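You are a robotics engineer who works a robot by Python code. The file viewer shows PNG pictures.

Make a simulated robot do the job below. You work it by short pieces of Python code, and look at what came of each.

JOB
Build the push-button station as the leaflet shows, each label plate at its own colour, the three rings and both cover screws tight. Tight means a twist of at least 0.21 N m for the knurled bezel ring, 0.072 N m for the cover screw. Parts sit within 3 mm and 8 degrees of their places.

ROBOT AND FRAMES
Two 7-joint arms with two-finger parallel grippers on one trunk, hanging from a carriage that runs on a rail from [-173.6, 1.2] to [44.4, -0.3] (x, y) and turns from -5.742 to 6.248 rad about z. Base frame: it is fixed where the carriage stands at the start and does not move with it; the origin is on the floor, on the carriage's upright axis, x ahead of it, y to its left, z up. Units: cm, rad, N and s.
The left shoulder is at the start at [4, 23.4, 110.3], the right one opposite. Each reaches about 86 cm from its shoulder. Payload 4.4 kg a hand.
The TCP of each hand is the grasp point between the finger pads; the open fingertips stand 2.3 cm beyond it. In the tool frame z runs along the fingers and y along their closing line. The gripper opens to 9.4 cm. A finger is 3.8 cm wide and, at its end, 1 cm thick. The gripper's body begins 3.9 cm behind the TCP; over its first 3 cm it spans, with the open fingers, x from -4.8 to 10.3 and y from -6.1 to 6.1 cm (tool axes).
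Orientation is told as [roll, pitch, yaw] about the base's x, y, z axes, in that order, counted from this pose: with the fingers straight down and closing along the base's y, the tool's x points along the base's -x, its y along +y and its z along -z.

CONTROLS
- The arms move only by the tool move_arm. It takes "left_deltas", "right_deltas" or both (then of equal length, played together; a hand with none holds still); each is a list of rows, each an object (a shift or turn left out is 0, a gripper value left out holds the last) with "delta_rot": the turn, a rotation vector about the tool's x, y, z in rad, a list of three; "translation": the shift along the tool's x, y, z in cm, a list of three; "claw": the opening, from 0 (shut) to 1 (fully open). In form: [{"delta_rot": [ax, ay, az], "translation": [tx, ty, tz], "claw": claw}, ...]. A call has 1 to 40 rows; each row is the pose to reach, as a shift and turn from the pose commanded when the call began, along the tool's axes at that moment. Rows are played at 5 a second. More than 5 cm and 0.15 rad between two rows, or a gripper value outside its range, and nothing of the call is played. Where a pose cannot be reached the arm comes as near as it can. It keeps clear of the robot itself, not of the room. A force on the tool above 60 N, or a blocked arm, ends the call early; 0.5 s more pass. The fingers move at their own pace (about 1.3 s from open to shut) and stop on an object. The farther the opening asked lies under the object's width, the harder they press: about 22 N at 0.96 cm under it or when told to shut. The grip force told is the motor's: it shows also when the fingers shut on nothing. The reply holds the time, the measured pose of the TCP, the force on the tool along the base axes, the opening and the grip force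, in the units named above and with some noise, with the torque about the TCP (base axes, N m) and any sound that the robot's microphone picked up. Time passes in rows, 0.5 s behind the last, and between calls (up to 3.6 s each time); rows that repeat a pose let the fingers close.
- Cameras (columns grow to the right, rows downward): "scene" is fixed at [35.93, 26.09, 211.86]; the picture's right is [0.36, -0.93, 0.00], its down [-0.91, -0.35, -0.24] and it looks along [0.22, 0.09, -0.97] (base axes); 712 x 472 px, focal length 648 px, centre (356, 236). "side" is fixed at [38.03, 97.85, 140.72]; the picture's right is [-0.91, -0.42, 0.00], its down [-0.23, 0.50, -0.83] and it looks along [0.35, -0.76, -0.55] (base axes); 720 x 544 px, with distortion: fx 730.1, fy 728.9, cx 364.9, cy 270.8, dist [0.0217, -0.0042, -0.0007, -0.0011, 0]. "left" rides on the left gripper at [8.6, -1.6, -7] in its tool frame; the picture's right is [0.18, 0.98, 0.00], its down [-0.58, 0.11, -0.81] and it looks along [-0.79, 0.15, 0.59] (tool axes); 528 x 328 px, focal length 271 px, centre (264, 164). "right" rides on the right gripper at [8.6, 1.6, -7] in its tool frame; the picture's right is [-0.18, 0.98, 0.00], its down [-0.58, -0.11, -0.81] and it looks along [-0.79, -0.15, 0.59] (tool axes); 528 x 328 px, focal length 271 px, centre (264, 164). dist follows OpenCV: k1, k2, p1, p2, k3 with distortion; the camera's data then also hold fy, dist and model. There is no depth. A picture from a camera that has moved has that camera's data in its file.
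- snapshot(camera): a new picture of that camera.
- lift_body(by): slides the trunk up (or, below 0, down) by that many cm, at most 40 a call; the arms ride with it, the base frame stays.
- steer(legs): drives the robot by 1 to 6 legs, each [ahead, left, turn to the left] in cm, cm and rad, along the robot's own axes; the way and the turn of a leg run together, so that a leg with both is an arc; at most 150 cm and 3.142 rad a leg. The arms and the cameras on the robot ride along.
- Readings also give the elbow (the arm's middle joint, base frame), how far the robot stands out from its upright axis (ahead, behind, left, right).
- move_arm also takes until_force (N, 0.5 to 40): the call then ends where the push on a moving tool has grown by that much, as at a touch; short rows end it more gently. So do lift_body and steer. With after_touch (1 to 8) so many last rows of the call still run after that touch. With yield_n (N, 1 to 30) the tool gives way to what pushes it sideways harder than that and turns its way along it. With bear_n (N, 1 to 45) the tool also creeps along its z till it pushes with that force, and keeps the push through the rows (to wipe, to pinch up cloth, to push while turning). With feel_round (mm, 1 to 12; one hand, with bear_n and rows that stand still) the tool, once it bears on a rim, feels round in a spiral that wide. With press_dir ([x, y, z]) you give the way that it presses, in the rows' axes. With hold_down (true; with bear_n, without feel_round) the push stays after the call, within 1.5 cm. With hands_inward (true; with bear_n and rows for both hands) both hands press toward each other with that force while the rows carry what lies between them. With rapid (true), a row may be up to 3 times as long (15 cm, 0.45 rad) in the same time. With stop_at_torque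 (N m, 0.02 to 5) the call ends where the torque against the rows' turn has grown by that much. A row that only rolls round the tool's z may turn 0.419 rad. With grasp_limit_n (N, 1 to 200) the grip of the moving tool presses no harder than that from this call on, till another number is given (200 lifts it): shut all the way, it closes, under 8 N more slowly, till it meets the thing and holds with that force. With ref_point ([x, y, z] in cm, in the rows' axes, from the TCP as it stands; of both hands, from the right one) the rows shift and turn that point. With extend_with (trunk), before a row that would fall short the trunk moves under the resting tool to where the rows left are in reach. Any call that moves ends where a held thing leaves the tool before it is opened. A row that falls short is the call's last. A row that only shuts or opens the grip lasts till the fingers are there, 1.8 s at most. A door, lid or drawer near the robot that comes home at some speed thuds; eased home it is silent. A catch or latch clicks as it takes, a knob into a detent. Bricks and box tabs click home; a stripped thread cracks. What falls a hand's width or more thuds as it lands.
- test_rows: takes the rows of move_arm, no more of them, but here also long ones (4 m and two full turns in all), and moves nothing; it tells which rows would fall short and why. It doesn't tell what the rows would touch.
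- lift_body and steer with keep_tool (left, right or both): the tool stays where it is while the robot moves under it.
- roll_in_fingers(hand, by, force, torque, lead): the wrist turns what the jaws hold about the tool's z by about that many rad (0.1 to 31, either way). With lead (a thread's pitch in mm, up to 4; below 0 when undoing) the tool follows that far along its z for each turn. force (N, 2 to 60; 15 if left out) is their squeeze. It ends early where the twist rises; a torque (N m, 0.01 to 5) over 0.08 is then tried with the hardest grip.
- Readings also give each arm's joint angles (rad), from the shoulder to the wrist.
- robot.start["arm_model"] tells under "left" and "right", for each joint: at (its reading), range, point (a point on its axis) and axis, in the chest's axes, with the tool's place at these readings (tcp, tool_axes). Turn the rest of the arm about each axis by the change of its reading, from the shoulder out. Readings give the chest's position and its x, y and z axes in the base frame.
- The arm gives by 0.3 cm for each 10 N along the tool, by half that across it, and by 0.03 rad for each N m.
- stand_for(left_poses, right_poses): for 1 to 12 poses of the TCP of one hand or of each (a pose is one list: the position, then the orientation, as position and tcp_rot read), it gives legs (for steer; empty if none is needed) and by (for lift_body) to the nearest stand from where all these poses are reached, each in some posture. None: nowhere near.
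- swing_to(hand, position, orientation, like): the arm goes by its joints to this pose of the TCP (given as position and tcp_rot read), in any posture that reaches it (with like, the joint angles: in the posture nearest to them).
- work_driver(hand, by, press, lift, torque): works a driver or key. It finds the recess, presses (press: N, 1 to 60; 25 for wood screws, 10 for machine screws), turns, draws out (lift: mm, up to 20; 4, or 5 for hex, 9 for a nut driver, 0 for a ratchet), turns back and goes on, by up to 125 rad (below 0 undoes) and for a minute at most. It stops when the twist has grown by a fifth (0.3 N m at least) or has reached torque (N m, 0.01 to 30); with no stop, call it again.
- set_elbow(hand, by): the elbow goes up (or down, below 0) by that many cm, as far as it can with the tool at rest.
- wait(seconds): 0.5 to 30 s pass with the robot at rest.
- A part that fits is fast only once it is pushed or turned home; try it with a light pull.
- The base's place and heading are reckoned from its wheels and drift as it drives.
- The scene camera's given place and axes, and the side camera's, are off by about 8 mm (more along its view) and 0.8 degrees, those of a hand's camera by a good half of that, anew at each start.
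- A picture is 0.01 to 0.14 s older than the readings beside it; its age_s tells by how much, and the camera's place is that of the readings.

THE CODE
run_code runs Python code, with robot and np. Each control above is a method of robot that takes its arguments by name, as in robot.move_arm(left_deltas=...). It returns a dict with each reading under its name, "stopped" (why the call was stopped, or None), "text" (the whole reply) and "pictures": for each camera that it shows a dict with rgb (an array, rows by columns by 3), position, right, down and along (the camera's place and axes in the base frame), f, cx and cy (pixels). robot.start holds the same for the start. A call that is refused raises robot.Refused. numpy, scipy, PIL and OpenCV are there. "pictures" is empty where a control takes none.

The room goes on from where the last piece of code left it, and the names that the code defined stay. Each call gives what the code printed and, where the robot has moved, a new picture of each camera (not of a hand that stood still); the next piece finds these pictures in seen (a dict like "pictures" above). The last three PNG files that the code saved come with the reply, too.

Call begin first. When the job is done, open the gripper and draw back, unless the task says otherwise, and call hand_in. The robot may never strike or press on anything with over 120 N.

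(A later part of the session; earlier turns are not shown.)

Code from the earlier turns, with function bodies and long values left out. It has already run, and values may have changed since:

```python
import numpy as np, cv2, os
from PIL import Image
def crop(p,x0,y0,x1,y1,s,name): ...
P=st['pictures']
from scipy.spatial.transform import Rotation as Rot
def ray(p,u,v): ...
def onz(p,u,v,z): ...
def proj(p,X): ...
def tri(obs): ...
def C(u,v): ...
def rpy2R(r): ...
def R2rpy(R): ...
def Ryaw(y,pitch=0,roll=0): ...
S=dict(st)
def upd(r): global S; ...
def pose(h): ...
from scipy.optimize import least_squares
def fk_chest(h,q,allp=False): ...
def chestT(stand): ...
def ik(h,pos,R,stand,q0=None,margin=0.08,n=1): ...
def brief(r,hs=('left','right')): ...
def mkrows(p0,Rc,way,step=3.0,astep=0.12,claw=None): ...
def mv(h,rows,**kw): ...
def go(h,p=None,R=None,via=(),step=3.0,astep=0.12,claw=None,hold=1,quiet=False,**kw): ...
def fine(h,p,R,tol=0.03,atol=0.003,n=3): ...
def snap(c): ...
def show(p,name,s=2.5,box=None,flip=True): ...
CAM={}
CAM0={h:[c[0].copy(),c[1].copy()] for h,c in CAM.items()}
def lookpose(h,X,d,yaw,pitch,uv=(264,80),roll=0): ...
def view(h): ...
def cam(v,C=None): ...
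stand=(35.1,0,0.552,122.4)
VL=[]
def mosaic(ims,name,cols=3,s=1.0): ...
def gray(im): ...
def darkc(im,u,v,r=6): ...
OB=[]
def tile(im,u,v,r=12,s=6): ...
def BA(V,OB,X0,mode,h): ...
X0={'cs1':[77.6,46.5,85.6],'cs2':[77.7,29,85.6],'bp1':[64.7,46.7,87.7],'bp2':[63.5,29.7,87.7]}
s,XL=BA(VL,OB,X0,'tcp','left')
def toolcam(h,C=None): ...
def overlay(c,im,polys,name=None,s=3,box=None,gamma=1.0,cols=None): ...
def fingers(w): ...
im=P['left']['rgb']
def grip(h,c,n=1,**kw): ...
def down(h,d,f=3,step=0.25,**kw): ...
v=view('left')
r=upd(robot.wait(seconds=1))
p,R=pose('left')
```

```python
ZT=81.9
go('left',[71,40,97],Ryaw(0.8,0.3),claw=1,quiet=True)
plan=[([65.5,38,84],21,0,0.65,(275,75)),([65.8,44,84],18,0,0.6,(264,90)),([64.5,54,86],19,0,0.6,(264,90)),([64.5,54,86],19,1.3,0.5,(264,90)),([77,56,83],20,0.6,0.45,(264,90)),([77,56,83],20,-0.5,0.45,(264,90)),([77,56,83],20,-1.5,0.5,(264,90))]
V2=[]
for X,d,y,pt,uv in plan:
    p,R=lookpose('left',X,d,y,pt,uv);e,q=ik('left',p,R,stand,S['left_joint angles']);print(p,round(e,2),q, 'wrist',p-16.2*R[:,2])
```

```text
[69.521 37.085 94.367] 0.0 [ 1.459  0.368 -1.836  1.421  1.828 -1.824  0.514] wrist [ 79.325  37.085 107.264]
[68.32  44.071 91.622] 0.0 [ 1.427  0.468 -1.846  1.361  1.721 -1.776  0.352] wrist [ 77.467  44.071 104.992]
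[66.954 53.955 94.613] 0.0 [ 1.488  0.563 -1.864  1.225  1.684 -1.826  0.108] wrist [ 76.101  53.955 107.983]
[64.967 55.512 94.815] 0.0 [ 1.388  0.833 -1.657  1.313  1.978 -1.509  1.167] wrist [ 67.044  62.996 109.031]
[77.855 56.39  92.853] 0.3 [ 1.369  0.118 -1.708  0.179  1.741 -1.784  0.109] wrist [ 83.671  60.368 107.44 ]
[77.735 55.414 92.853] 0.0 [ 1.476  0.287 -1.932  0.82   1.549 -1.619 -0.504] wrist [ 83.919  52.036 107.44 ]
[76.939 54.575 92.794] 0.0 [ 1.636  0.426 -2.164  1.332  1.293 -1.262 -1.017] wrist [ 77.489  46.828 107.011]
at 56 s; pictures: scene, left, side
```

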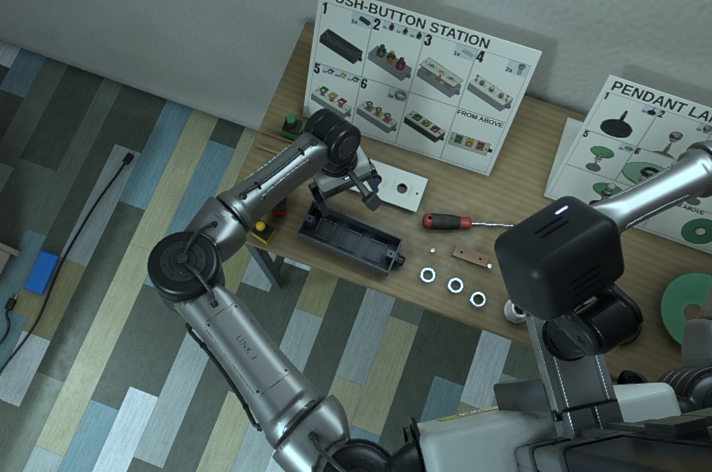

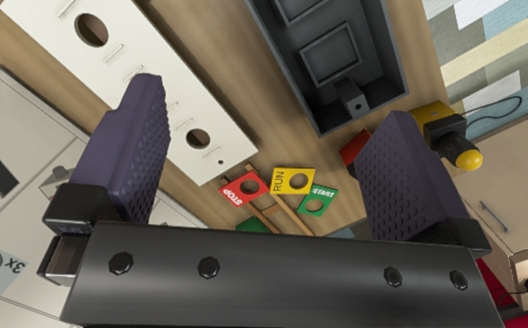

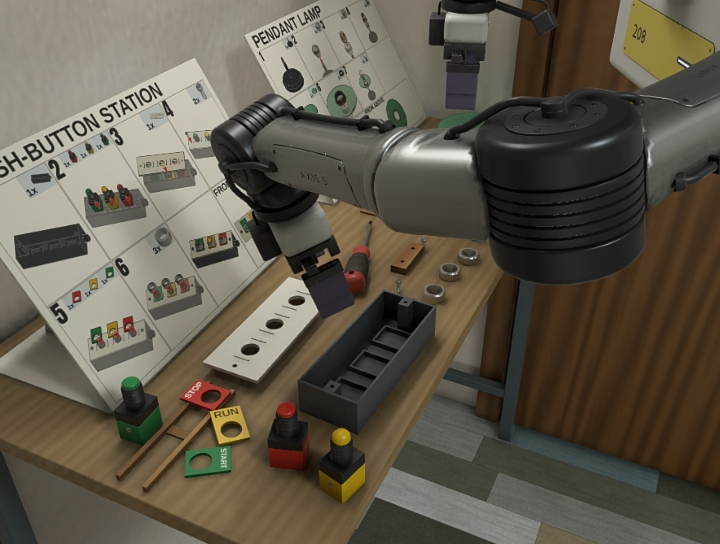

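```python
plan=[([65.5,38,84],21,0,0.65,(275,75)),([65.8,43,84],19,0,0.6,(264,90)),([64.5,54,86],19.5,0,0.6,(264,90)),([64.5,54,86],19.5,1.3,0.5,(264,90)),([77,56,83],22,0.6,0.3,(264,90)),([77,56,83],22,-0.5,0.45,(264,90)),([77,56,83],22,-1.5,0.5,(264,90))]
for X,d,y,pt,uv in plan:
    p,R=lookpose('left',X,d,y,pt,uv);p0,Rc=pose('left')
    go('left',p,R,quiet=True,astep=0.13,via=[(np.r_[p0[:2],max(p0[2],95.5)],Rc)])
    V2.append(view('left'))
mosaic([v['rgb'][:245] for v in V2[:4]],'a.png',cols=2,s=1.6)
mosaic([v['rgb'][:245] for v in V2[4:]],'b.png',cols=2,s=1.6)
```

```text
at 75 s; pictures: scene, left, side, a.png, b.png
```

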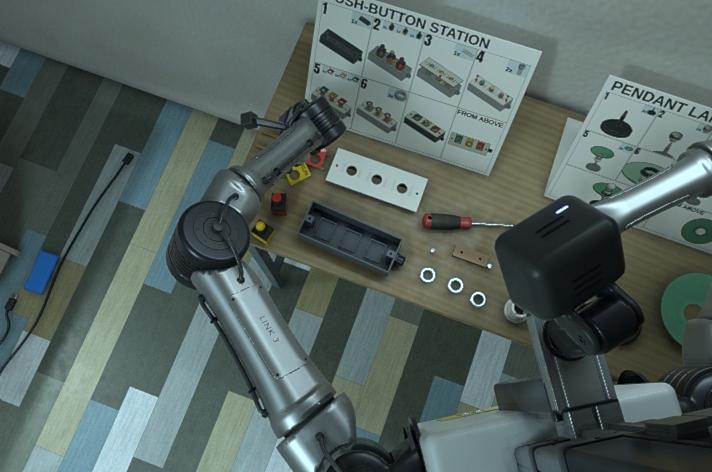

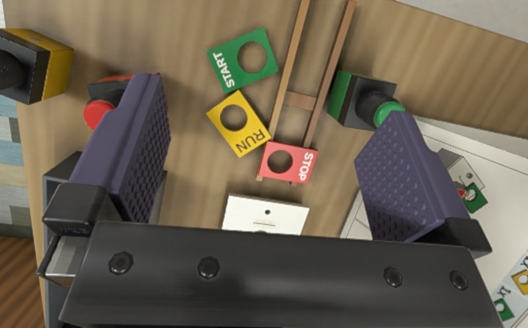

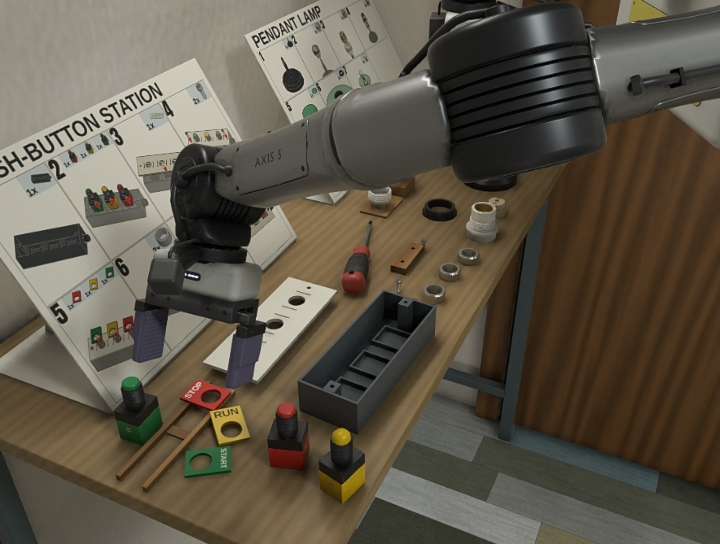

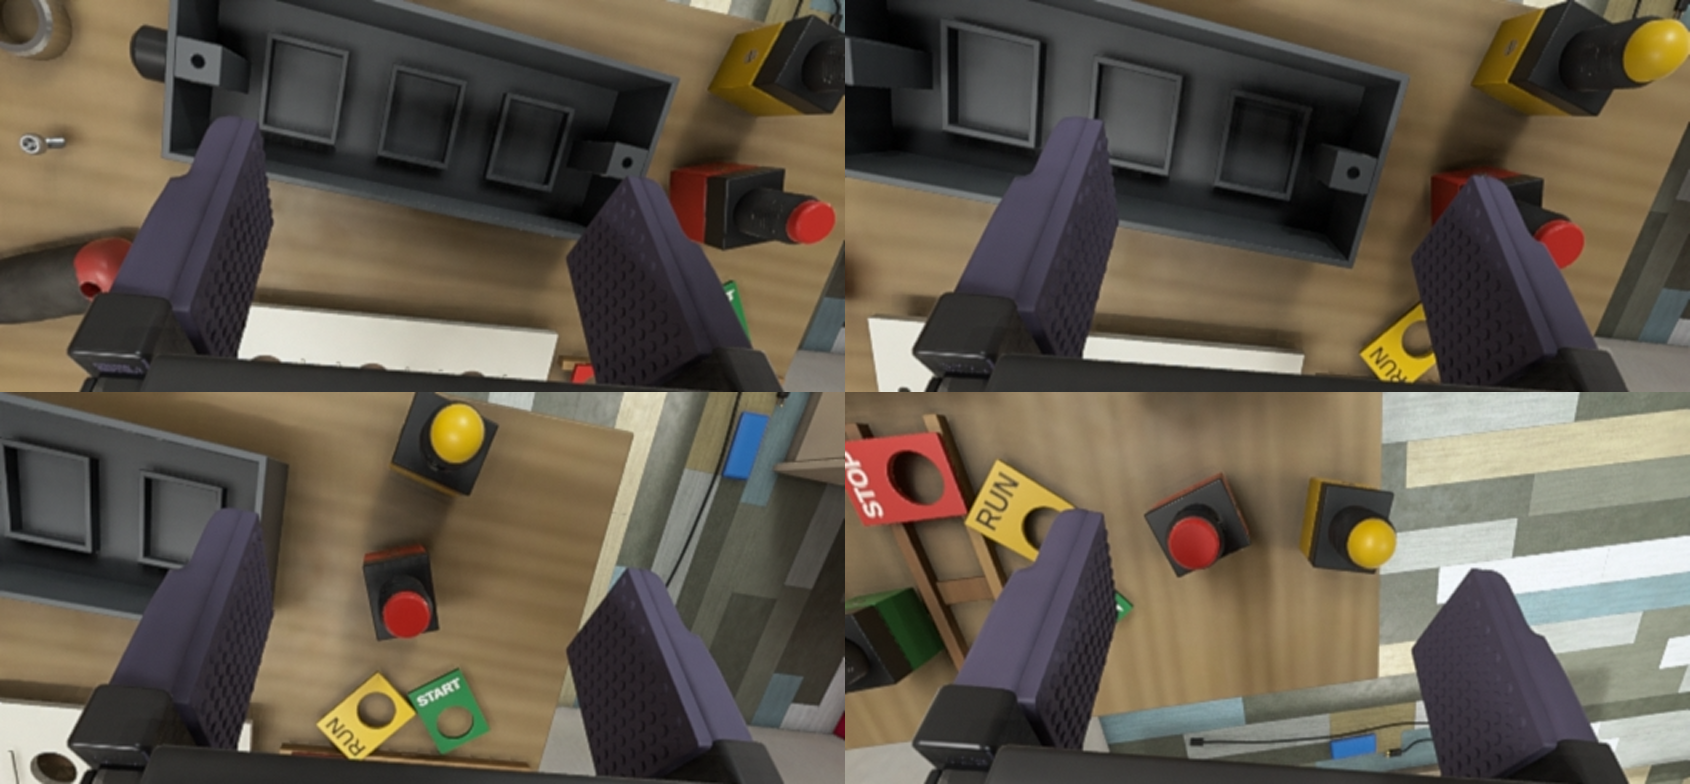

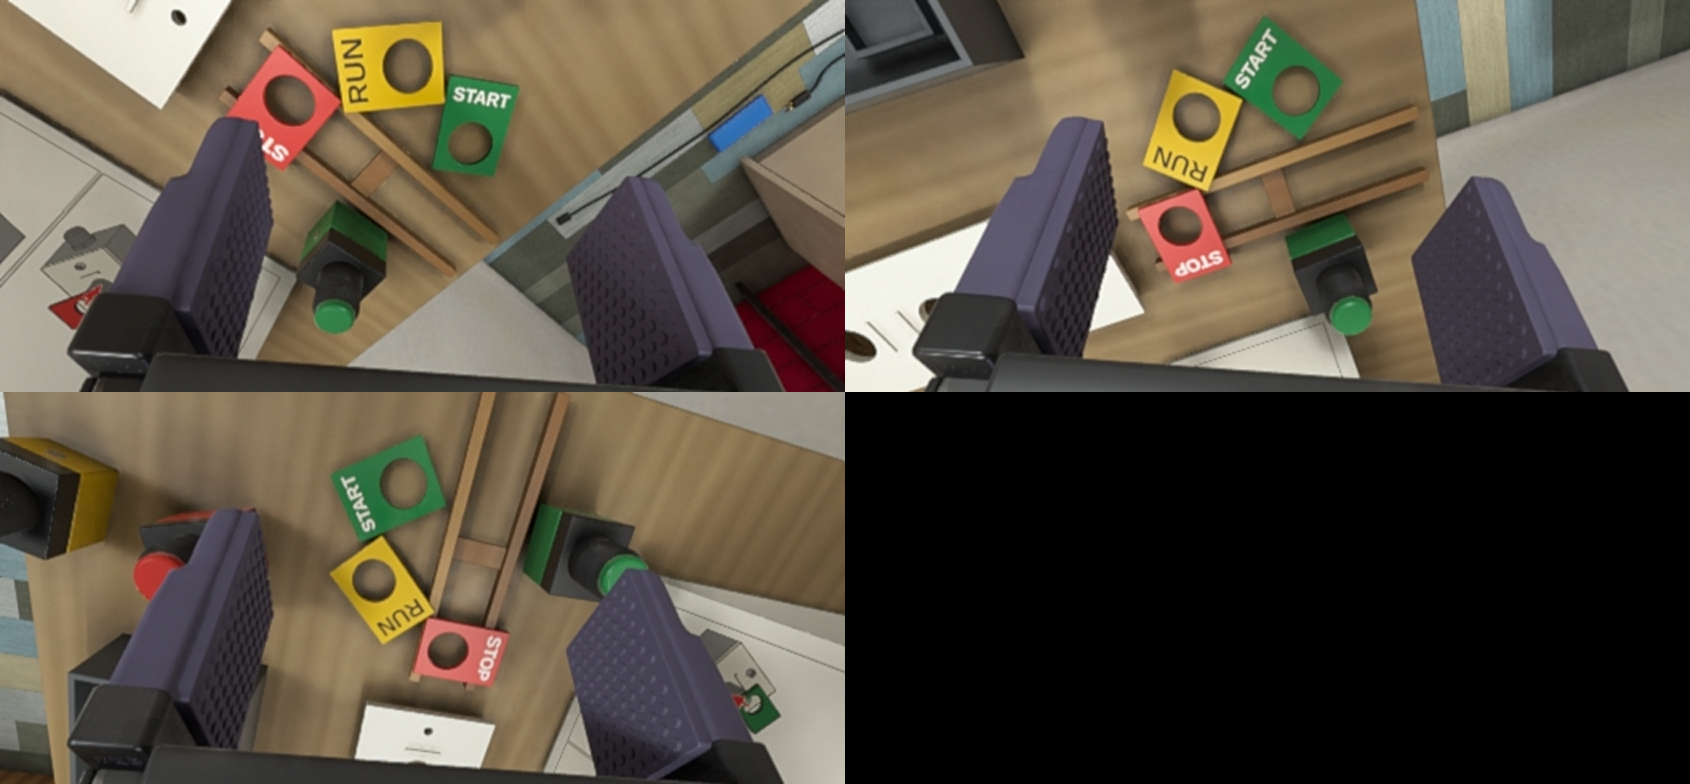

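```python
def ortho(v,z,xr,yr,ppc=50,grid=1,gamma=1.0,polys=(),name=None):
    # picture: up = +x, left = +y
    c=cam(v);H=int((xr[1]-xr[0])*ppc);W=int((yr[1]-yr[0])*ppc)
    ii,jj=np.mgrid[0:H,0:W];X=np.stack([xr[1]-ii/ppc,yr[1]-jj/ppc,np.full(ii.shape,float(z))],-1).reshape(-1,3)
    uv=proj(c,X).reshape(H,W,2).astype(np.float32)
    o=cv2.remap(v['rgb'],uv[...,0],uv[...,1],cv2.INTER_CUBIC)
    if gamma!=1:o=(255*(o/255.)**gamma).astype(np.uint8)
    if grid:
        g=o.copy()
        for x in np.arange(np.ceil(xr[0]),xr[1],grid):
            i=int(round((xr[1]-x)*ppc));cv2.line(g,(0,i),(W,i),(0,255,255),1)
        for y in np.arange(np.ceil(yr[0]),yr[1],grid):
            j=int(round((yr[1]-y)*ppc));cv2.line(g,(j,0),(j,H),(0,255,255),1)
        o=cv2.addWeighted(o,.8,g,.2,0)
        for x in np.arange(np.ceil(xr[0]),xr[1],grid): cv2.putText(o,'%g'%x,(0,int((xr[1]-x)*ppc)+4),0,.4,(0,255,255),1)
        for y in np.arange(np.ceil(yr[0]),yr[1],grid): cv2.putText(o,'%g'%y,(int((yr[1]-y)*ppc)-8,11),0,.4,(0,255,255),1)
    for pl in polys:
        pl=np.array(pl,float);uv=np.stack([(yr[1]-pl[:,1])*ppc,(xr[1]-pl[:,0])*ppc],1)
        if len(pl)==1: cv2.drawMarker(o,tuple(int(round(a)) for a in uv[0]),(255,0,255),cv2.MARKER_CROSS,12,1)
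        else: cv2.polylines(o,[np.round(uv*16).astype(np.int32)],False,(255,0,255),1,cv2.LINE_AA,4)
    if name: Image.fromarray(o).save(name)
    return o
def M(i,u,v):  # from the 1.6x mosaics
    k=i if i<4 else i-4
    return (cam(V2[i]),(u-845*(k%2)+.5)/1.6-.5,(v-392*(k//2)+.5)/1.6-.5)
print('bp1',tri([M(0,627,162),M(1,1353,173),(cam(VL[3]),300,115),(cam(VL[9]),245,57)]))
print('boxcorner',tri([M(0,678,77),M(1,1409,76),M(2,266,453)]))
print('pocket',tri([M(0,506,92),M(1,1231,93),M(2,142,470)]),tri([M(0,267,33),M(1,944,19)]),tri([M(0,395,66),M(1,1097,57),M(2,5,439)]))
print('red cap',tri([M(0,812,221),M(2,407,615),M(3,1193,543),M(6,158,575)]))
print('yel cap',tri([M(1,1655,48),M(2,457,433),M(3,1372,543)]))
print('grn cap',tri([M(4,334,316),M(5,1351,316),M(6,623,575)]))
print('red body',tri([M(2,364,564),M(3,1219,478),M(0,722,168)]),tri([M(2,378,640),M(3,1145,511),M(0,724,249)]),tri([M(2,438,630),M(3,1177,576),M(6,141,526)]))
mosaic([ortho(V2[0],82.8,(60,71),(26,49),60,gamma=0.6),ortho(V2[1],82.8,(60,71),(26,49),60,gamma=0.6)],'a.png',cols=1)
```

```text
bp1 (array([66.118, 46.235, 86.365]), [0.05, 0.02, 0.04, 0.01])
boxcorner (array([62.348, 47.5  , 86.371]), [0.01, 0.07, 0.08])
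pocket (array([63.748, 41.287, 82.722]), [0.08, 0.12, 0.04]) (array([62.938, 29.951, 82.601]), [0.0, 0.0]) (array([63.351, 35.743, 82.628]), [0.04, 0.05, 0.03])
red cap (array([67.371, 53.588, 88.783]), [0.11, 0.04, 0.23, 0.18])
yel cap (array([60.728, 54.269, 88.928]), [0.08, 0.06, 0.11])
grn cap (array([84.565, 57.174, 88.262]), [0.02, 0.12, 0.1])
red body (array([66.006, 51.563, 85.643]), [0.13, 0.26, 0.33]) (array([69.399, 52.524, 86.229]), [0.15, 0.17, 0.02]) (array([67.675, 54.906, 89.357]), [0.14, 0.76, 0.85])
at 75 s; pictures: a.png
```

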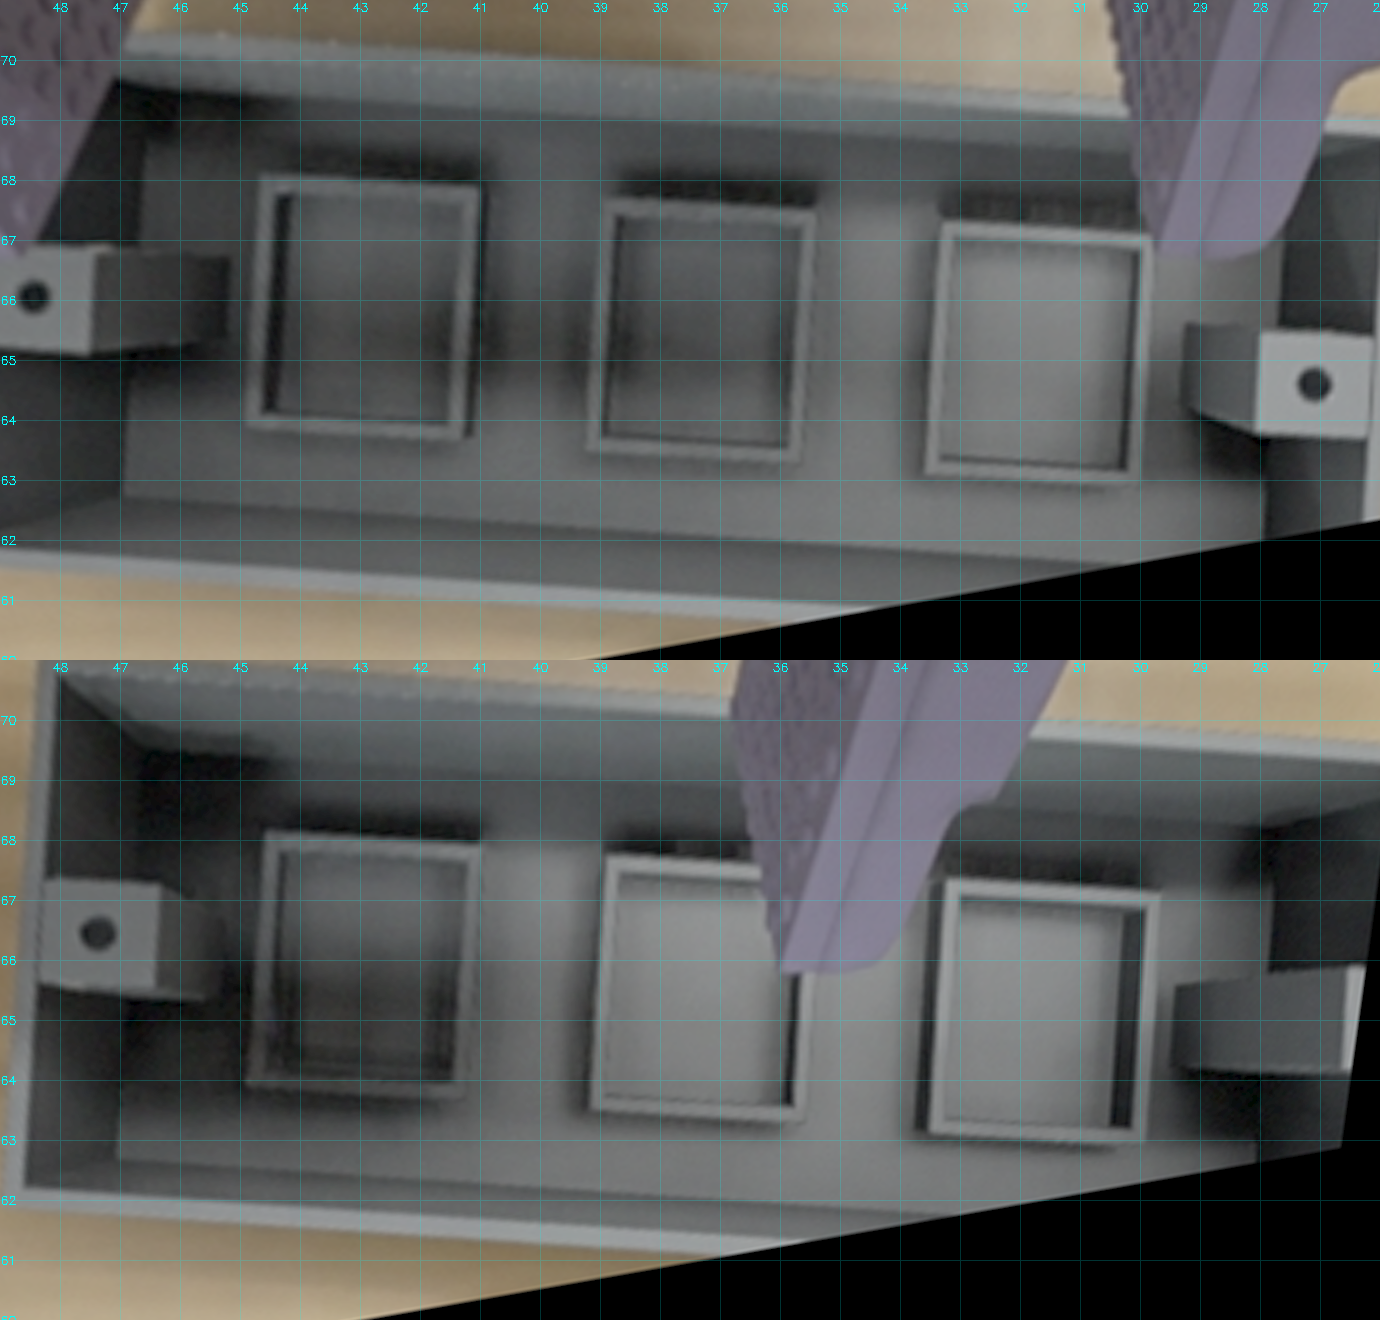

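```python
zb=85.9
mosaic([ortho(V2[i],zb,(57.5,71),(50,58),50,gamma=0.55) for i in (0,1,2,3)]+[ortho(V2[6],zb,(57.5,71),(50,58),50,gamma=0.55)]+[ortho(VL[i],zb,(57.5,71),(50,58),50,gamma=0.55) for i in (1,2,3)],'a.png',cols=4)
mosaic([ortho(V2[i],zb,(80.5,88.5),(53,61),55,gamma=0.55) for i in (4,5,6)],'b.png',cols=3)
```

```text
at 75 s; pictures: a.png, b.png
```

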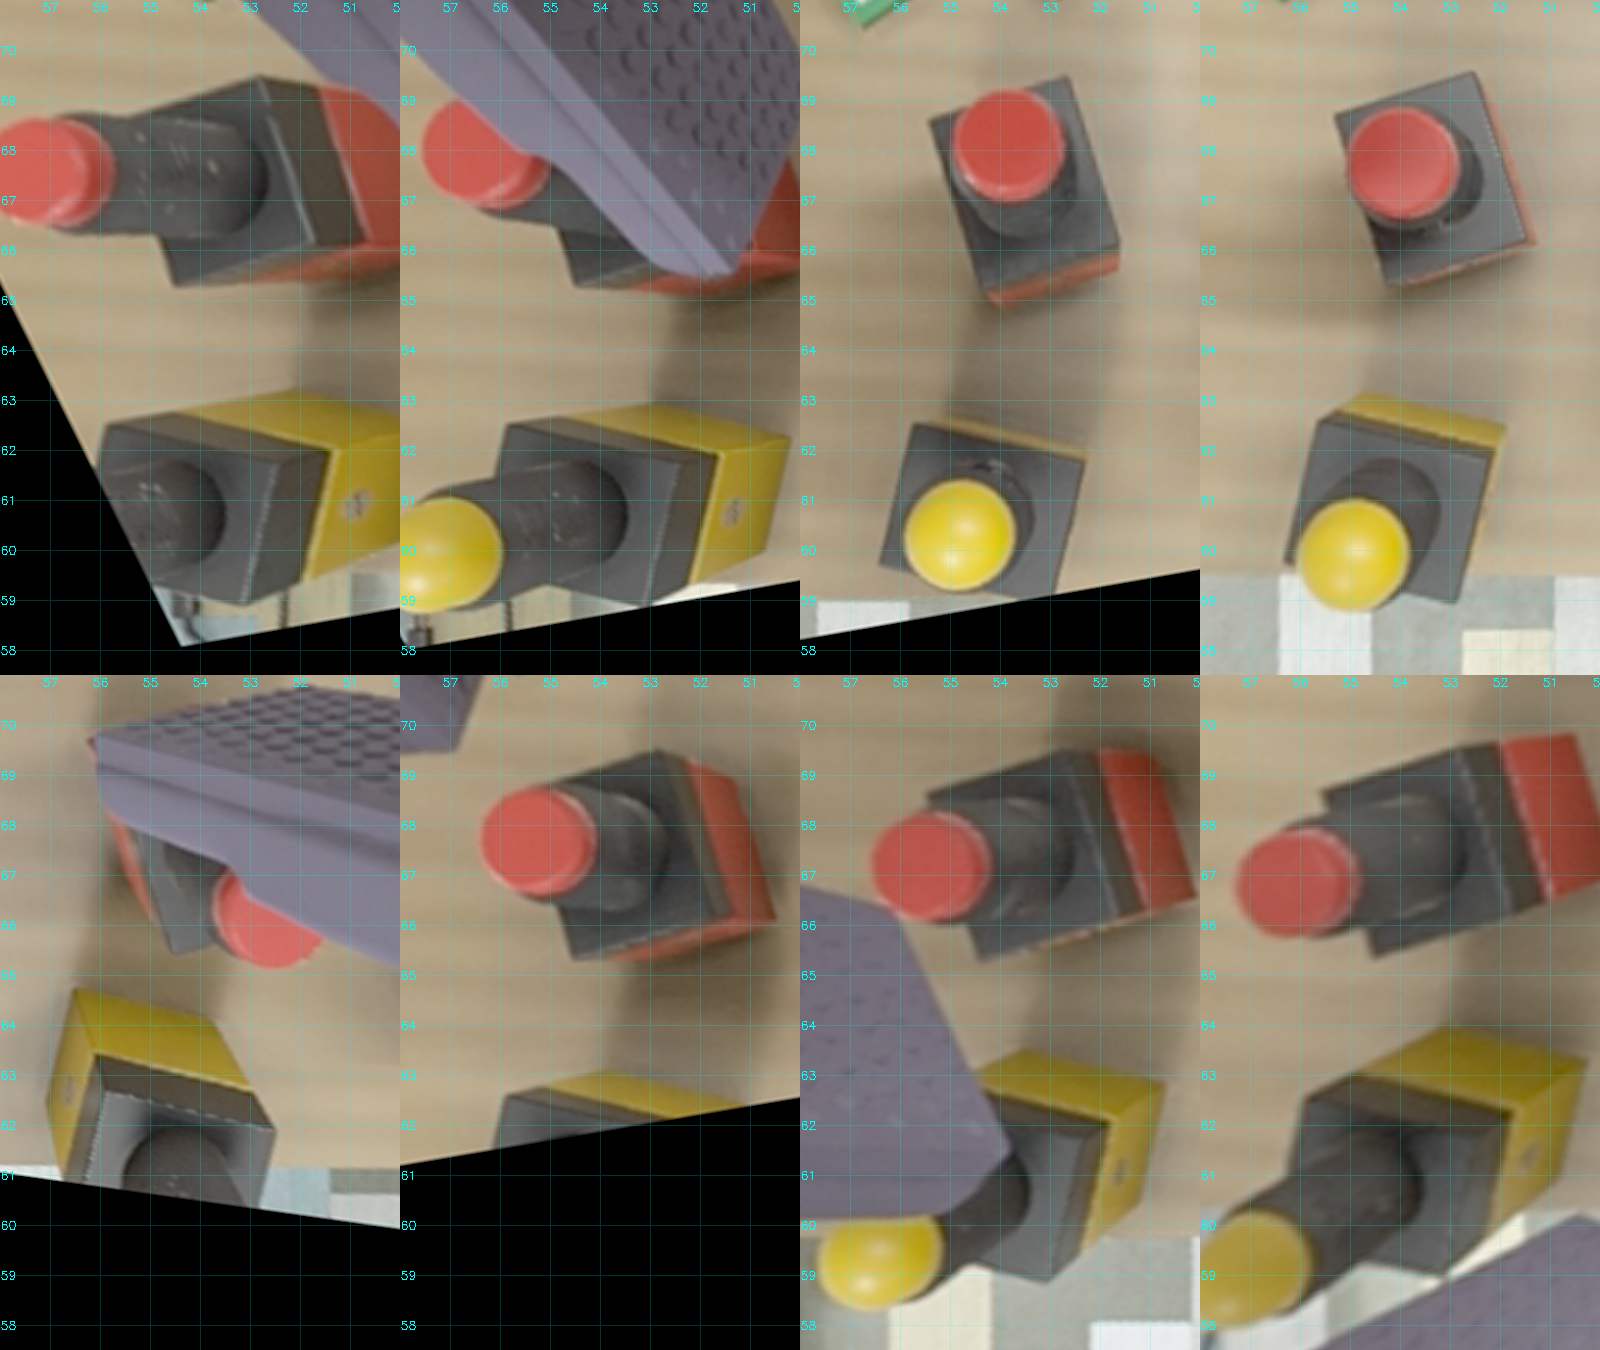

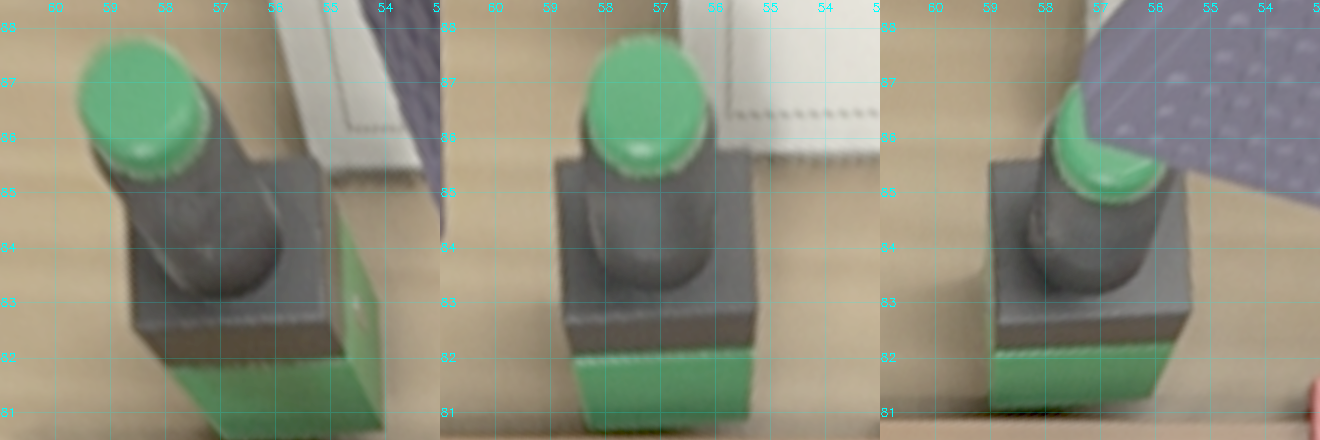

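```python
BOXC=np.array([65.53,37.34]);BY=-0.0686
def boxpt(u,v,z): # u across (+x), v along (+y)
    return np.array([BOXC[0]+u*np.cos(BY)-v*np.sin(BY),BOXC[1]+u*np.sin(BY)+v*np.cos(BY),z])
print(S['chest position'],S['robot x, y, heading'],S['right_elbow'],S['right_position'])
for z in (122.4,116,112,108):
    for p in ([84.3,57.1,87.1],[84.3,57.1,95]):
        e,q=ik('left',p,Ryaw(0.05),(35.2,-0.1,0.552,z),S['left_joint angles']);print(z,p,round(e,2),q)
for sx,hd in((40,0.552),(35.2,0.4),(40,0.45)):
    e,q=ik('left',[84.3,57.1,87.1],Ryaw(0.05),(sx,-0.1,hd,122.4),S['left_joint angles']);print(sx,hd,round(e,2),q)
```

```text
[35.29, -0.21, 123.87] [35.1, 0.05, 0.554] [88.27, -19.99, 125.4] [67.08, 4.67, 107.74]
122.4 [84.3, 57.1, 87.1] 0.13 [ 1.288  0.076 -1.472  0.179  1.444 -1.303 -0.396]
122.4 [84.3, 57.1, 95] 0.0 [ 1.465  0.267 -1.781  0.602  1.71  -1.352 -0.172]
116 [84.3, 57.1, 87.1] 0.0 [ 1.439  0.25  -1.777  0.565  1.705 -1.335 -0.19 ]
116 [84.3, 57.1, 95] 0.0 [ 1.56   0.31  -1.759  0.694  1.712 -1.44  -0.126]
112 [84.3, 57.1, 87.1] 0.0 [ 1.507  0.288 -1.786  0.649  1.721 -1.381 -0.149]
112 [84.3, 57.1, 95] 0.0 [ 1.625  0.318 -1.774  0.712  1.746 -1.488 -0.12 ]
108 [84.3, 57.1, 87.1] 0.0 [ 1.561  0.311 -1.759  0.695  1.713 -1.442 -0.126]
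108 [84.3, 57.1, 95] 0.0 [ 1.675  0.316 -1.75   0.705  1.747 -1.552 -0.123]
40 0.552 0.0 [ 1.301  0.418 -1.627  0.836  1.495 -1.283 -0.067]
35.2 0.4 0.0 [ 1.376  0.505 -1.842  0.787  1.711 -1.192 -0.072]
40 0.45 0.0 [ 1.413  0.586 -1.897  1.012  1.681 -1.151  0.024]
at 75 s; pictures: none, as the robot has not moved
```

```python
def rect(c,yaw,a,b,z,close=True):
    ca,sa=np.cos(yaw),np.sin(yaw)
    return [[c[0]+u*ca-v*sa,c[1]+u*sa+v*ca,z] for u,v in [(a/2,b/2),(a/2,-b/2),(-a/2,-b/2),(-a/2,b/2),(a/2,b/2)]]
def circ(c,r,z,n=40): return [[c[0]+r*np.cos(t),c[1]+r*np.sin(t),z] for t in np.linspace(0,2*np.pi,n+1)]
def btn(c,yaw,z0=ZT):
    T=rect(c,yaw,3.5,2.9,z0+3.9);B=rect(c,yaw,3.5,2.9,z0)
    return [T,B]+[[T[i],B[i]] for i in range(4)]+[circ(c,1.1,z0+3.9),circ(c,0.9,z0+6.9)]
def ovl(v,polys,name='a.png',s=4,pad=25,gamma=0.7):
    c=cam(v);uv=np.concatenate([np.atleast_2d(proj(c,np.array(p,float))) for p in polys])
    box=[*(uv.min(0)-pad),*(uv.max(0)+pad)]
    t=overlay(c,v['rgb'],polys,None,s,box,gamma)
    if 'tp' in v: t=np.ascontiguousarray(t[::-1,::-1])
    if name: Image.fromarray(t).save(name)
    return t
go('left',[72,54,104],Ryaw(0),quiet=True)
r=upd(robot.lift_body(by=-8));brief(r)
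RED=[67.39,53.54]
go('left',[*RED,93],Ryaw(1.86),via=[([*RED,96],Ryaw(1.5))],claw=5.6/9.42)
print(fine('left',np.array([*RED,93]),Ryaw(1.86)))
v=view('left');ovl(v,btn(RED,0.29),s=6);
```

```text
t=79.4 stopped=None
 left: p=[72.13, 53.83, 96.28] rot=[-0.005, -0.002, 0.001] F=[0.1, -0.1, 0.6] meanF=None T=[-0.02, 0.01, -0.03] w=9.35 g=0.1
    q=[1.693, 0.724, -1.866, 1.48, 1.688, -1.365, 0.182] elbow=[40.1, 56.54, 118.68]
 right: p=[67.29, 4.68, 100.01] rot=[-0.006, 0.003, 0.285] F=[0.0, -0.5, 0.4] meanF=None T=[0.0, -0.01, -0.03] w=9.41 g=0.0
    q=[1.618, 0.686, -1.609, 2.51, -1.55, 1.541, -1.054] elbow=[88.26, -19.94, 117.18]
t=83.0 stopped=None
 left: p=[67.4, 53.69, 92.74] rot=[0.003, -0.004, 1.862] F=[-0.7, 0.7, -0.4] meanF=None T=[-0.01, 0.03, 0.0] w=5.56 g=0.1
    q=[1.709, 0.827, -1.957, 1.646, 1.642, -1.286, 2.103] elbow=[35.97, 57.86, 118.33]
  * left joints allow a turn about the tool's z of: [5.061, -0.873]
(array([0.  , 0.07, 0.03]), array([-0.005, -0.006,  0.006]))
at 85 s; pictures: scene, right, left, side, a.png
```

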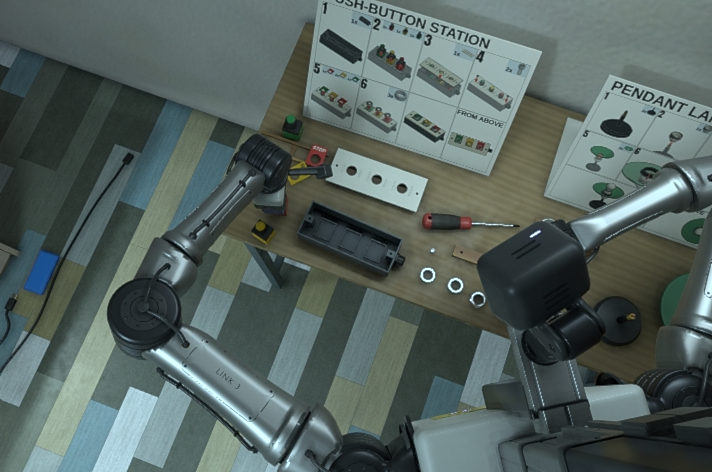

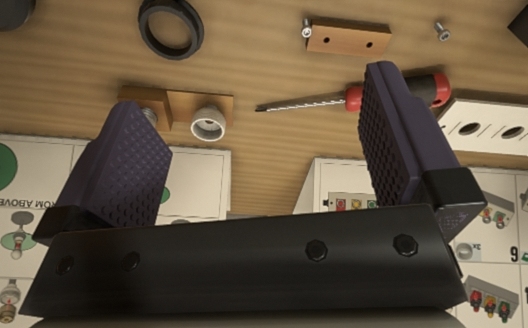

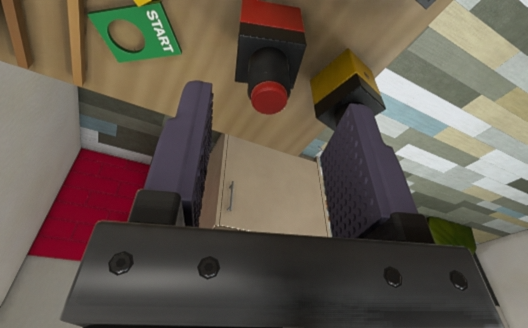

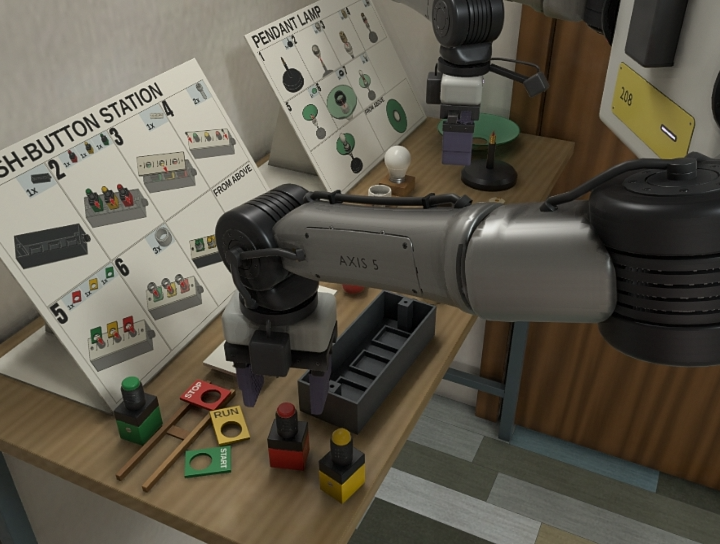

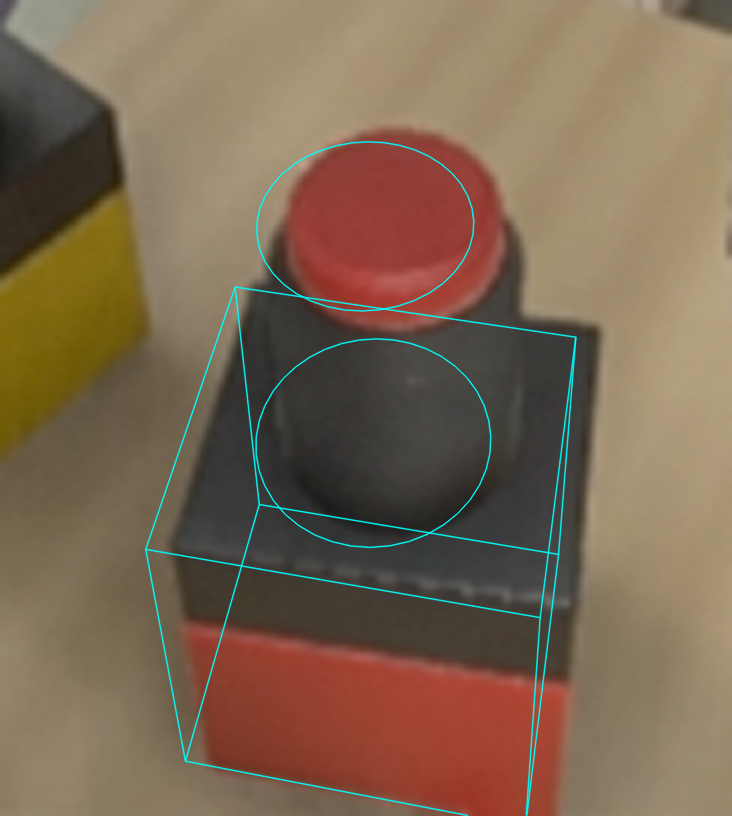

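```python
from scipy.ndimage import map_coordinates, gaussian_filter
def edgefit(views,model,x0,free=None,rng=(6,4,3,2),dens=0.15,minc=6,verbose=True,prior=None):
    """model(x)-> list of polylines (3D) or a function of (x,viewindex)."""
    x=np.array(x0,float);free=list(range(len(x))) if free is None else free
    cs=[cam(v) for v in views];ims=[gaussian_filter(v['rgb'].astype(float),(0.6,0.6,0)) for v in views]
    def samples(x,k,ns=None):
        A=[];T=[];nn=[];j=0
        for pl in model(x,k):
            pl=np.array(pl,float)
            for a,b in zip(pl[:-1],pl[1:]):
                n=ns[j] if ns else max(1,int(np.linalg.norm(b-a)/dens));nn.append(n);j+=1
                t=(np.arange(n)+.5)/n
                if n>4: t=0.06+0.88*t
                A.append(a+t[:,None]*(b-a));T.append(np.tile((b-a)/np.linalg.norm(b-a),(n,1)))
        return np.concatenate(A),np.concatenate(T),nn
    for R_ in rng:
        data=[]
        for k,(c,im) in enumerate(zip(cs,ims)):
            A,T,nn=samples(x,k);uv=proj(c,A);t=proj(c,A+0.01*T)-uv;t/=np.linalg.norm(t,axis=1,keepdims=True);n=np.stack([-t[:,1],t[:,0]],1)
            o=np.arange(-R_-.5,R_+.51,.25);pp=uv[:,None]+o[None,:,None]*n[:,None]
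            val=np.stack([map_coordinates(im[...,ch],[pp[...,1],pp[...,0]],order=1,mode='nearest') for ch in range(3)],-1)
            g=np.linalg.norm(val[:,4:]-val[:,:-4],axis=2);oo=o[2:-2]
            j=(g*np.exp(-.5*(oo/(1.2*R_))**2)).argmax(1);gm=g[np.arange(len(j)),j]
            wv=np.clip(g-0.6*gm[:,None],0,None)*(np.abs(oo[None]-oo[j][:,None])<=1.0);d=(wv*oo).sum(1)/np.maximum(wv.sum(1),1e-6)
            ok=(gm>minc)&(uv[:,0]>3)&(uv[:,0]<im.shape[1]-4)&(uv[:,1]>3)&(uv[:,1]<im.shape[0]-4)&(np.abs(d)<R_-.2)
            if views[k].get('mask') is not None:
                ui=np.clip(np.round(uv).astype(int),0,[im.shape[1]-1,im.shape[0]-1]);ok&=~views[k]['mask'][ui[:,1],ui[:,0]]
            data.append((nn,uv+d[:,None]*n,n,ok))
        def f(z):
            xx=x.copy();xx[free]=z;out=[]
            for k,(nn,tg,n,ok) in enumerate(data):
                A,_,_=samples(xx,k,nn);out.append((((proj(cs[k],A)-tg)*n).sum(1))[ok])
            out.append((z-np.array(x0,float)[free])*(0.05 if prior is None else np.array(prior)[free]))
            return np.concatenate(out)
        s=least_squares(f,x[free],loss='cauchy',f_scale=0.5);x[free]=s.x
    if verbose: print('fit',x,'n',len(s.fun),'med',np.median(np.abs(s.fun)).round(2),'inl',np.mean(np.abs(s.fun)<.7).round(2))
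    return x
def fmask(v,grow=3):
    c=toolcam(v['h']);m=np.zeros(v['rgb'].shape[:2],np.uint8);w=v['w']/2
    for sg in(-1,1):
        for (z0,z1,th) in((0.4,2.33,1.03),(-4,0.45,1.55)):
            pts=np.array([[a,sg*(w+b),z] for a in(-1.93,1.93) for b in(0,th) for z in(z0,z1)])
            cv2.fillConvexPoly(m,cv2.convexHull(np.round(proj(c,pts)).astype(np.int32)),1)
    pts=np.array([[a,b,z] for a in(-2,2) for b in(-6.2,6.2) for z in(-3.7,-6)])
    m[205 if v['h']=='right' else 222:]=1
    v['mask']=cv2.dilate(m,np.ones((2*grow+1,2*grow+1),np.uint8))>0;return v
def btnvis(x,c):
    # x: cx,cy,yaw,z0,a,b,h ; the outline edges that can be seen from camera c
    T=np.array(rect(x[:2],x[2],x[4],x[5],x[3]+x[6]));B=np.array(rect(x[:2],x[2],x[4],x[5],x[3]));cp=c['position'];out=[]
    vis=[]
    for i in range(4):
        mid=(T[i]+T[i+1])/2;n=mid[:2]-x[:2];vis.append(n@(cp[:2]-mid[:2])>0)
    for i in range(4):
        if vis[i]: out.append([B[i],B[i+1]])
        else: out.append([T[i],T[i+1]])
        if vis[i]!=vis[i-1]: out.append([T[i],B[i]])
    return out
def fitbtn(views,x0,free=(0,1,2),**kw):
    vs=[fmask(v) for v in views];cs=[cam(v) for v in vs];x0=np.array(x0,float)
    def model(x,k):
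        # keep the set of edges fixed as at x0
        T=np.array(rect(x[:2],x[2],x[4],x[5],x[3]+x[6]));B=np.array(rect(x[:2],x[2],x[4],x[5],x[3]));T0=np.array(rect(x0[:2],x0[2],x0[4],x0[5],0));out=[];cp=cs[k]['position']
        vis=[((T0[i]+T0[i+1])[:2]/2-x0[:2])@(cp[:2]-(T0[i]+T0[i+1])[:2]/2)>0 for i in range(4)]
        for i in range(4):
            out.append([B[i],B[i+1]] if vis[i] else [T[i],T[i+1]])
            if vis[i]!=vis[i-1]: out.append([T[i],B[i]])
        return out
    return edgefit(vs,model,x0,list(free),**kw)
vr=v
x=fitbtn([V2[0],V2[2],V2[3],VL[1],VL[2],VL[3],VL[0]],[*RED,0.29,ZT,3.5,2.9,3.9],free=range(7))
BD=x[3:].copy()
def rawdiff(v): 
    raw=v['raw'];return raw['position']-(v['tp']+v['tR']@np.array([8.6,-1.6 if v['h']=='left' else 1.6,-7]))
for w in [V2[0],V2[2],V2[3],VL[1],VL[2],VL[3],VL[0],vr]:
    xx=fitbtn([w],x,verbose=False,rng=(8,6,4,2));print(xx[:3]-x[:3],rawdiff(w))
```

```text
fit [67.434 53.537  0.3   81.934  3.59   2.958  3.904] n 868 med 0.54 inl 0.6
[-0.055  0.148 -0.015] [-0.019 -0.006  0.047]
[-0.055  0.001 -0.008] [0.099 0.017 0.095]
[ 0.01  -0.092  0.02 ] [ 0.009  0.033 -0.008]
[-0.015  0.149 -0.009] [-0.145 -0.133  0.054]
[-0.012 -0.002 -0.018] [ 0.006 -0.03  -0.169]
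[0.026 0.114 0.002] [ 0.072 -0.142  0.071]
[-0.003 -0.077  0.033] [-0.029 -0.04   0.196]
[0.184 0.118 0.02 ] [-0.068 -0.147 -0.112]
at 85 s; pictures: none, as the robot has not moved
```

```python
for i in range(4):
    w=view('left');print(w['tp'],w['raw']['position'],rawdiff(w))
W=[]
for d in ([0,0,1],[0,0,2],[0.7,0,2],[0.7,0.7,2],[0,0,2],[-0.7,-0.7,1],[0,0,0]):
    go('left',np.array([*RED,93])+d,Ryaw(1.86),quiet=True)
    w=view('left');W.append(w);xx=fitbtn([w],x,verbose=False,rng=(8,6,4,2))
    print(d,w['tp']-np.array([*RED,93])-d,R2rpy(w['tR']),'obj',xx[:3]-x[:3],'raw',rawdiff(w),S['chest position'])
```

```text
[67.4  53.59 93.02] [71.32 45.6  99.85] [-0.058 -0.147 -0.112]
[67.4  53.59 93.02] [71.32 45.6  99.85] [-0.058 -0.147 -0.112]
[67.4  53.59 93.02] [71.32 45.6  99.85] [-0.058 -0.147 -0.112]
[67.4  53.59 93.02] [71.32 45.6  99.85] [-0.058 -0.147 -0.112]
[0, 0, 1] [-0.03 -0.13  0.1 ] [0.001 0.003 1.862] obj [ 0.046  0.06  -0.   ] raw [-0.122  0.076 -0.064] [35.14, -0.26, 116.41]
[0, 0, 2] [ 0.    0.09 -0.22] [0.001 0.003 1.862] obj [0.113 0.007 0.03 ] raw [ 0.048 -0.044  0.136] [35.14, -0.26, 116.41]
[0.7, 0, 2] [ 0.   -0.07  0.22] [-0.006 -0.006  1.862] obj [0.063 0.09  0.034] raw [-0.104 -0.099 -0.078] [35.13, -0.26, 116.41]
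[0.7, 0.7, 2] [-0.04  0.05 -0.03] [0.005 0.003 1.853] obj [0.005 0.06  0.025] raw [-0.009 -0.016 -0.078] [35.14, -0.26, 116.41]
[0, 0, 2] [ 0.04 -0.03 -0.11] [0.002 0.003 1.861] obj [ 0.126 -0.006  0.022] raw [ 0.089 -0.012  0.147] [35.14, -0.26, 116.41]
[-0.7, -0.7, 1] [-0.06  0.02  0.1 ] [-0.005  0.002  1.862] obj [0.013 0.011 0.003] raw [ 0.116 -0.045 -0.015] [35.13, -0.26, 116.41]
[0, 0, 0] [-0.08  0.13 -0.03] [ 0.002 -0.002  1.862] obj [0.03  0.109 0.024] raw [ 0.201 -0.192  0.03 ] [35.14, -0.26, 116.41]
at 96 s; pictures: scene, side
```

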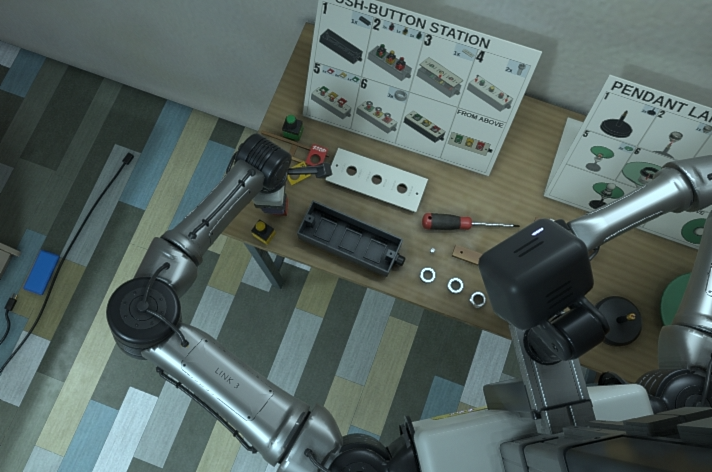

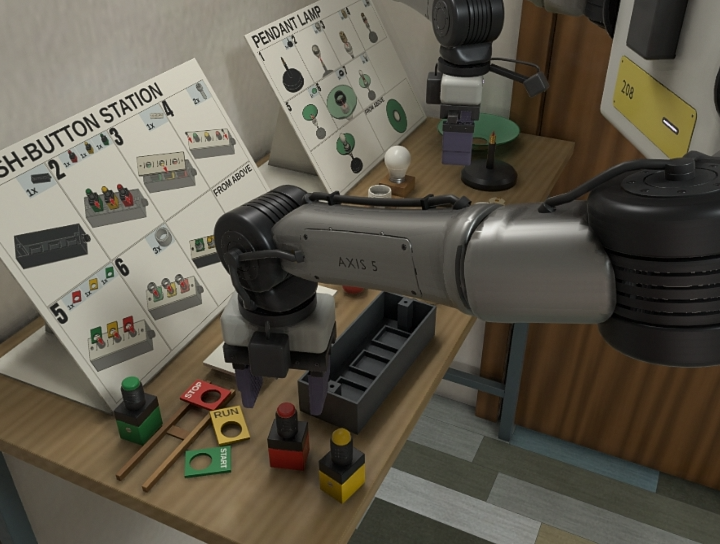

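```python
ref=view('left');rp,rR=ref['tp'],ref['tR']
for d in ([0,0,-1.5],[1,0,0],[-1,0,0],[0,1,0],[0,-1,0],[0,0,-1.5],[0,0,0.5],[0,0,-1.5]):
    mv('left',[{'translation':d}]*2)
    mv('left',[{'translation':[-a/2 for a in d]}]+[{'translation':[-a for a in d]}]*2)
    w=view('left');xm=fitbtn([w],x,verbose=False,rng=(8,6,4,2));w2=dict(w);w2['tp']=rp;w2['tR']=rR
    xc=fitbtn([w2],x,verbose=False,rng=(8,6,4,2))
    print(d,'meas-ref',w['tp']-rp,R2rpy(w['tR']),'obj(meas)',xm[:2]-x[:2],'obj(cmd)',xc[:2]-x[:2])
```

```text
[0, 0, -1.5] meas-ref [ 0.14 -0.03 -0.03] [ 0.002 -0.002  1.862] obj(meas) [0.109 0.004] obj(cmd) [-0.04   0.047]
[1, 0, 0] meas-ref [ 0.09 -0.22  0.  ] [ 0.002 -0.002  1.862] obj(meas) [ 0.063 -0.098] obj(cmd) [-0.026  0.12 ]
[-1, 0, 0] meas-ref [ 0.17 -0.03 -0.09] [ 0.002 -0.002  1.862] obj(meas) [0.165 0.056] obj(cmd) [-0.027  0.112]
[0, 1, 0] meas-ref [ 0.08 -0.13 -0.12] [ 0.002 -0.002  1.862] obj(meas) [ 0.069 -0.015] obj(cmd) [-0.043  0.151]
[0, -1, 0] meas-ref [ 0.22 -0.05  0.  ] [ 0.002 -0.002  1.862] obj(meas) [0.187 0.096] obj(cmd) [-0.033  0.145]
[0, 0, -1.5] meas-ref [ 0.2  -0.16 -0.01] [ 0.002 -0.002  1.862] obj(meas) [0.172 0.002] obj(cmd) [-0.031  0.165]
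[0, 0, 0.5] meas-ref [ 0.05 -0.12 -0.08] [ 0.002 -0.002  1.862] obj(meas) [0.018 0.023] obj(cmd) [-0.051  0.165]
[0, 0, -1.5] meas-ref [ 0.12 -0.13  0.01] [ 0.002 -0.002  1.862] obj(meas) [0.046 0.017] obj(cmd) [-0.072  0.145]
at 112 s; pictures: scene, side
```

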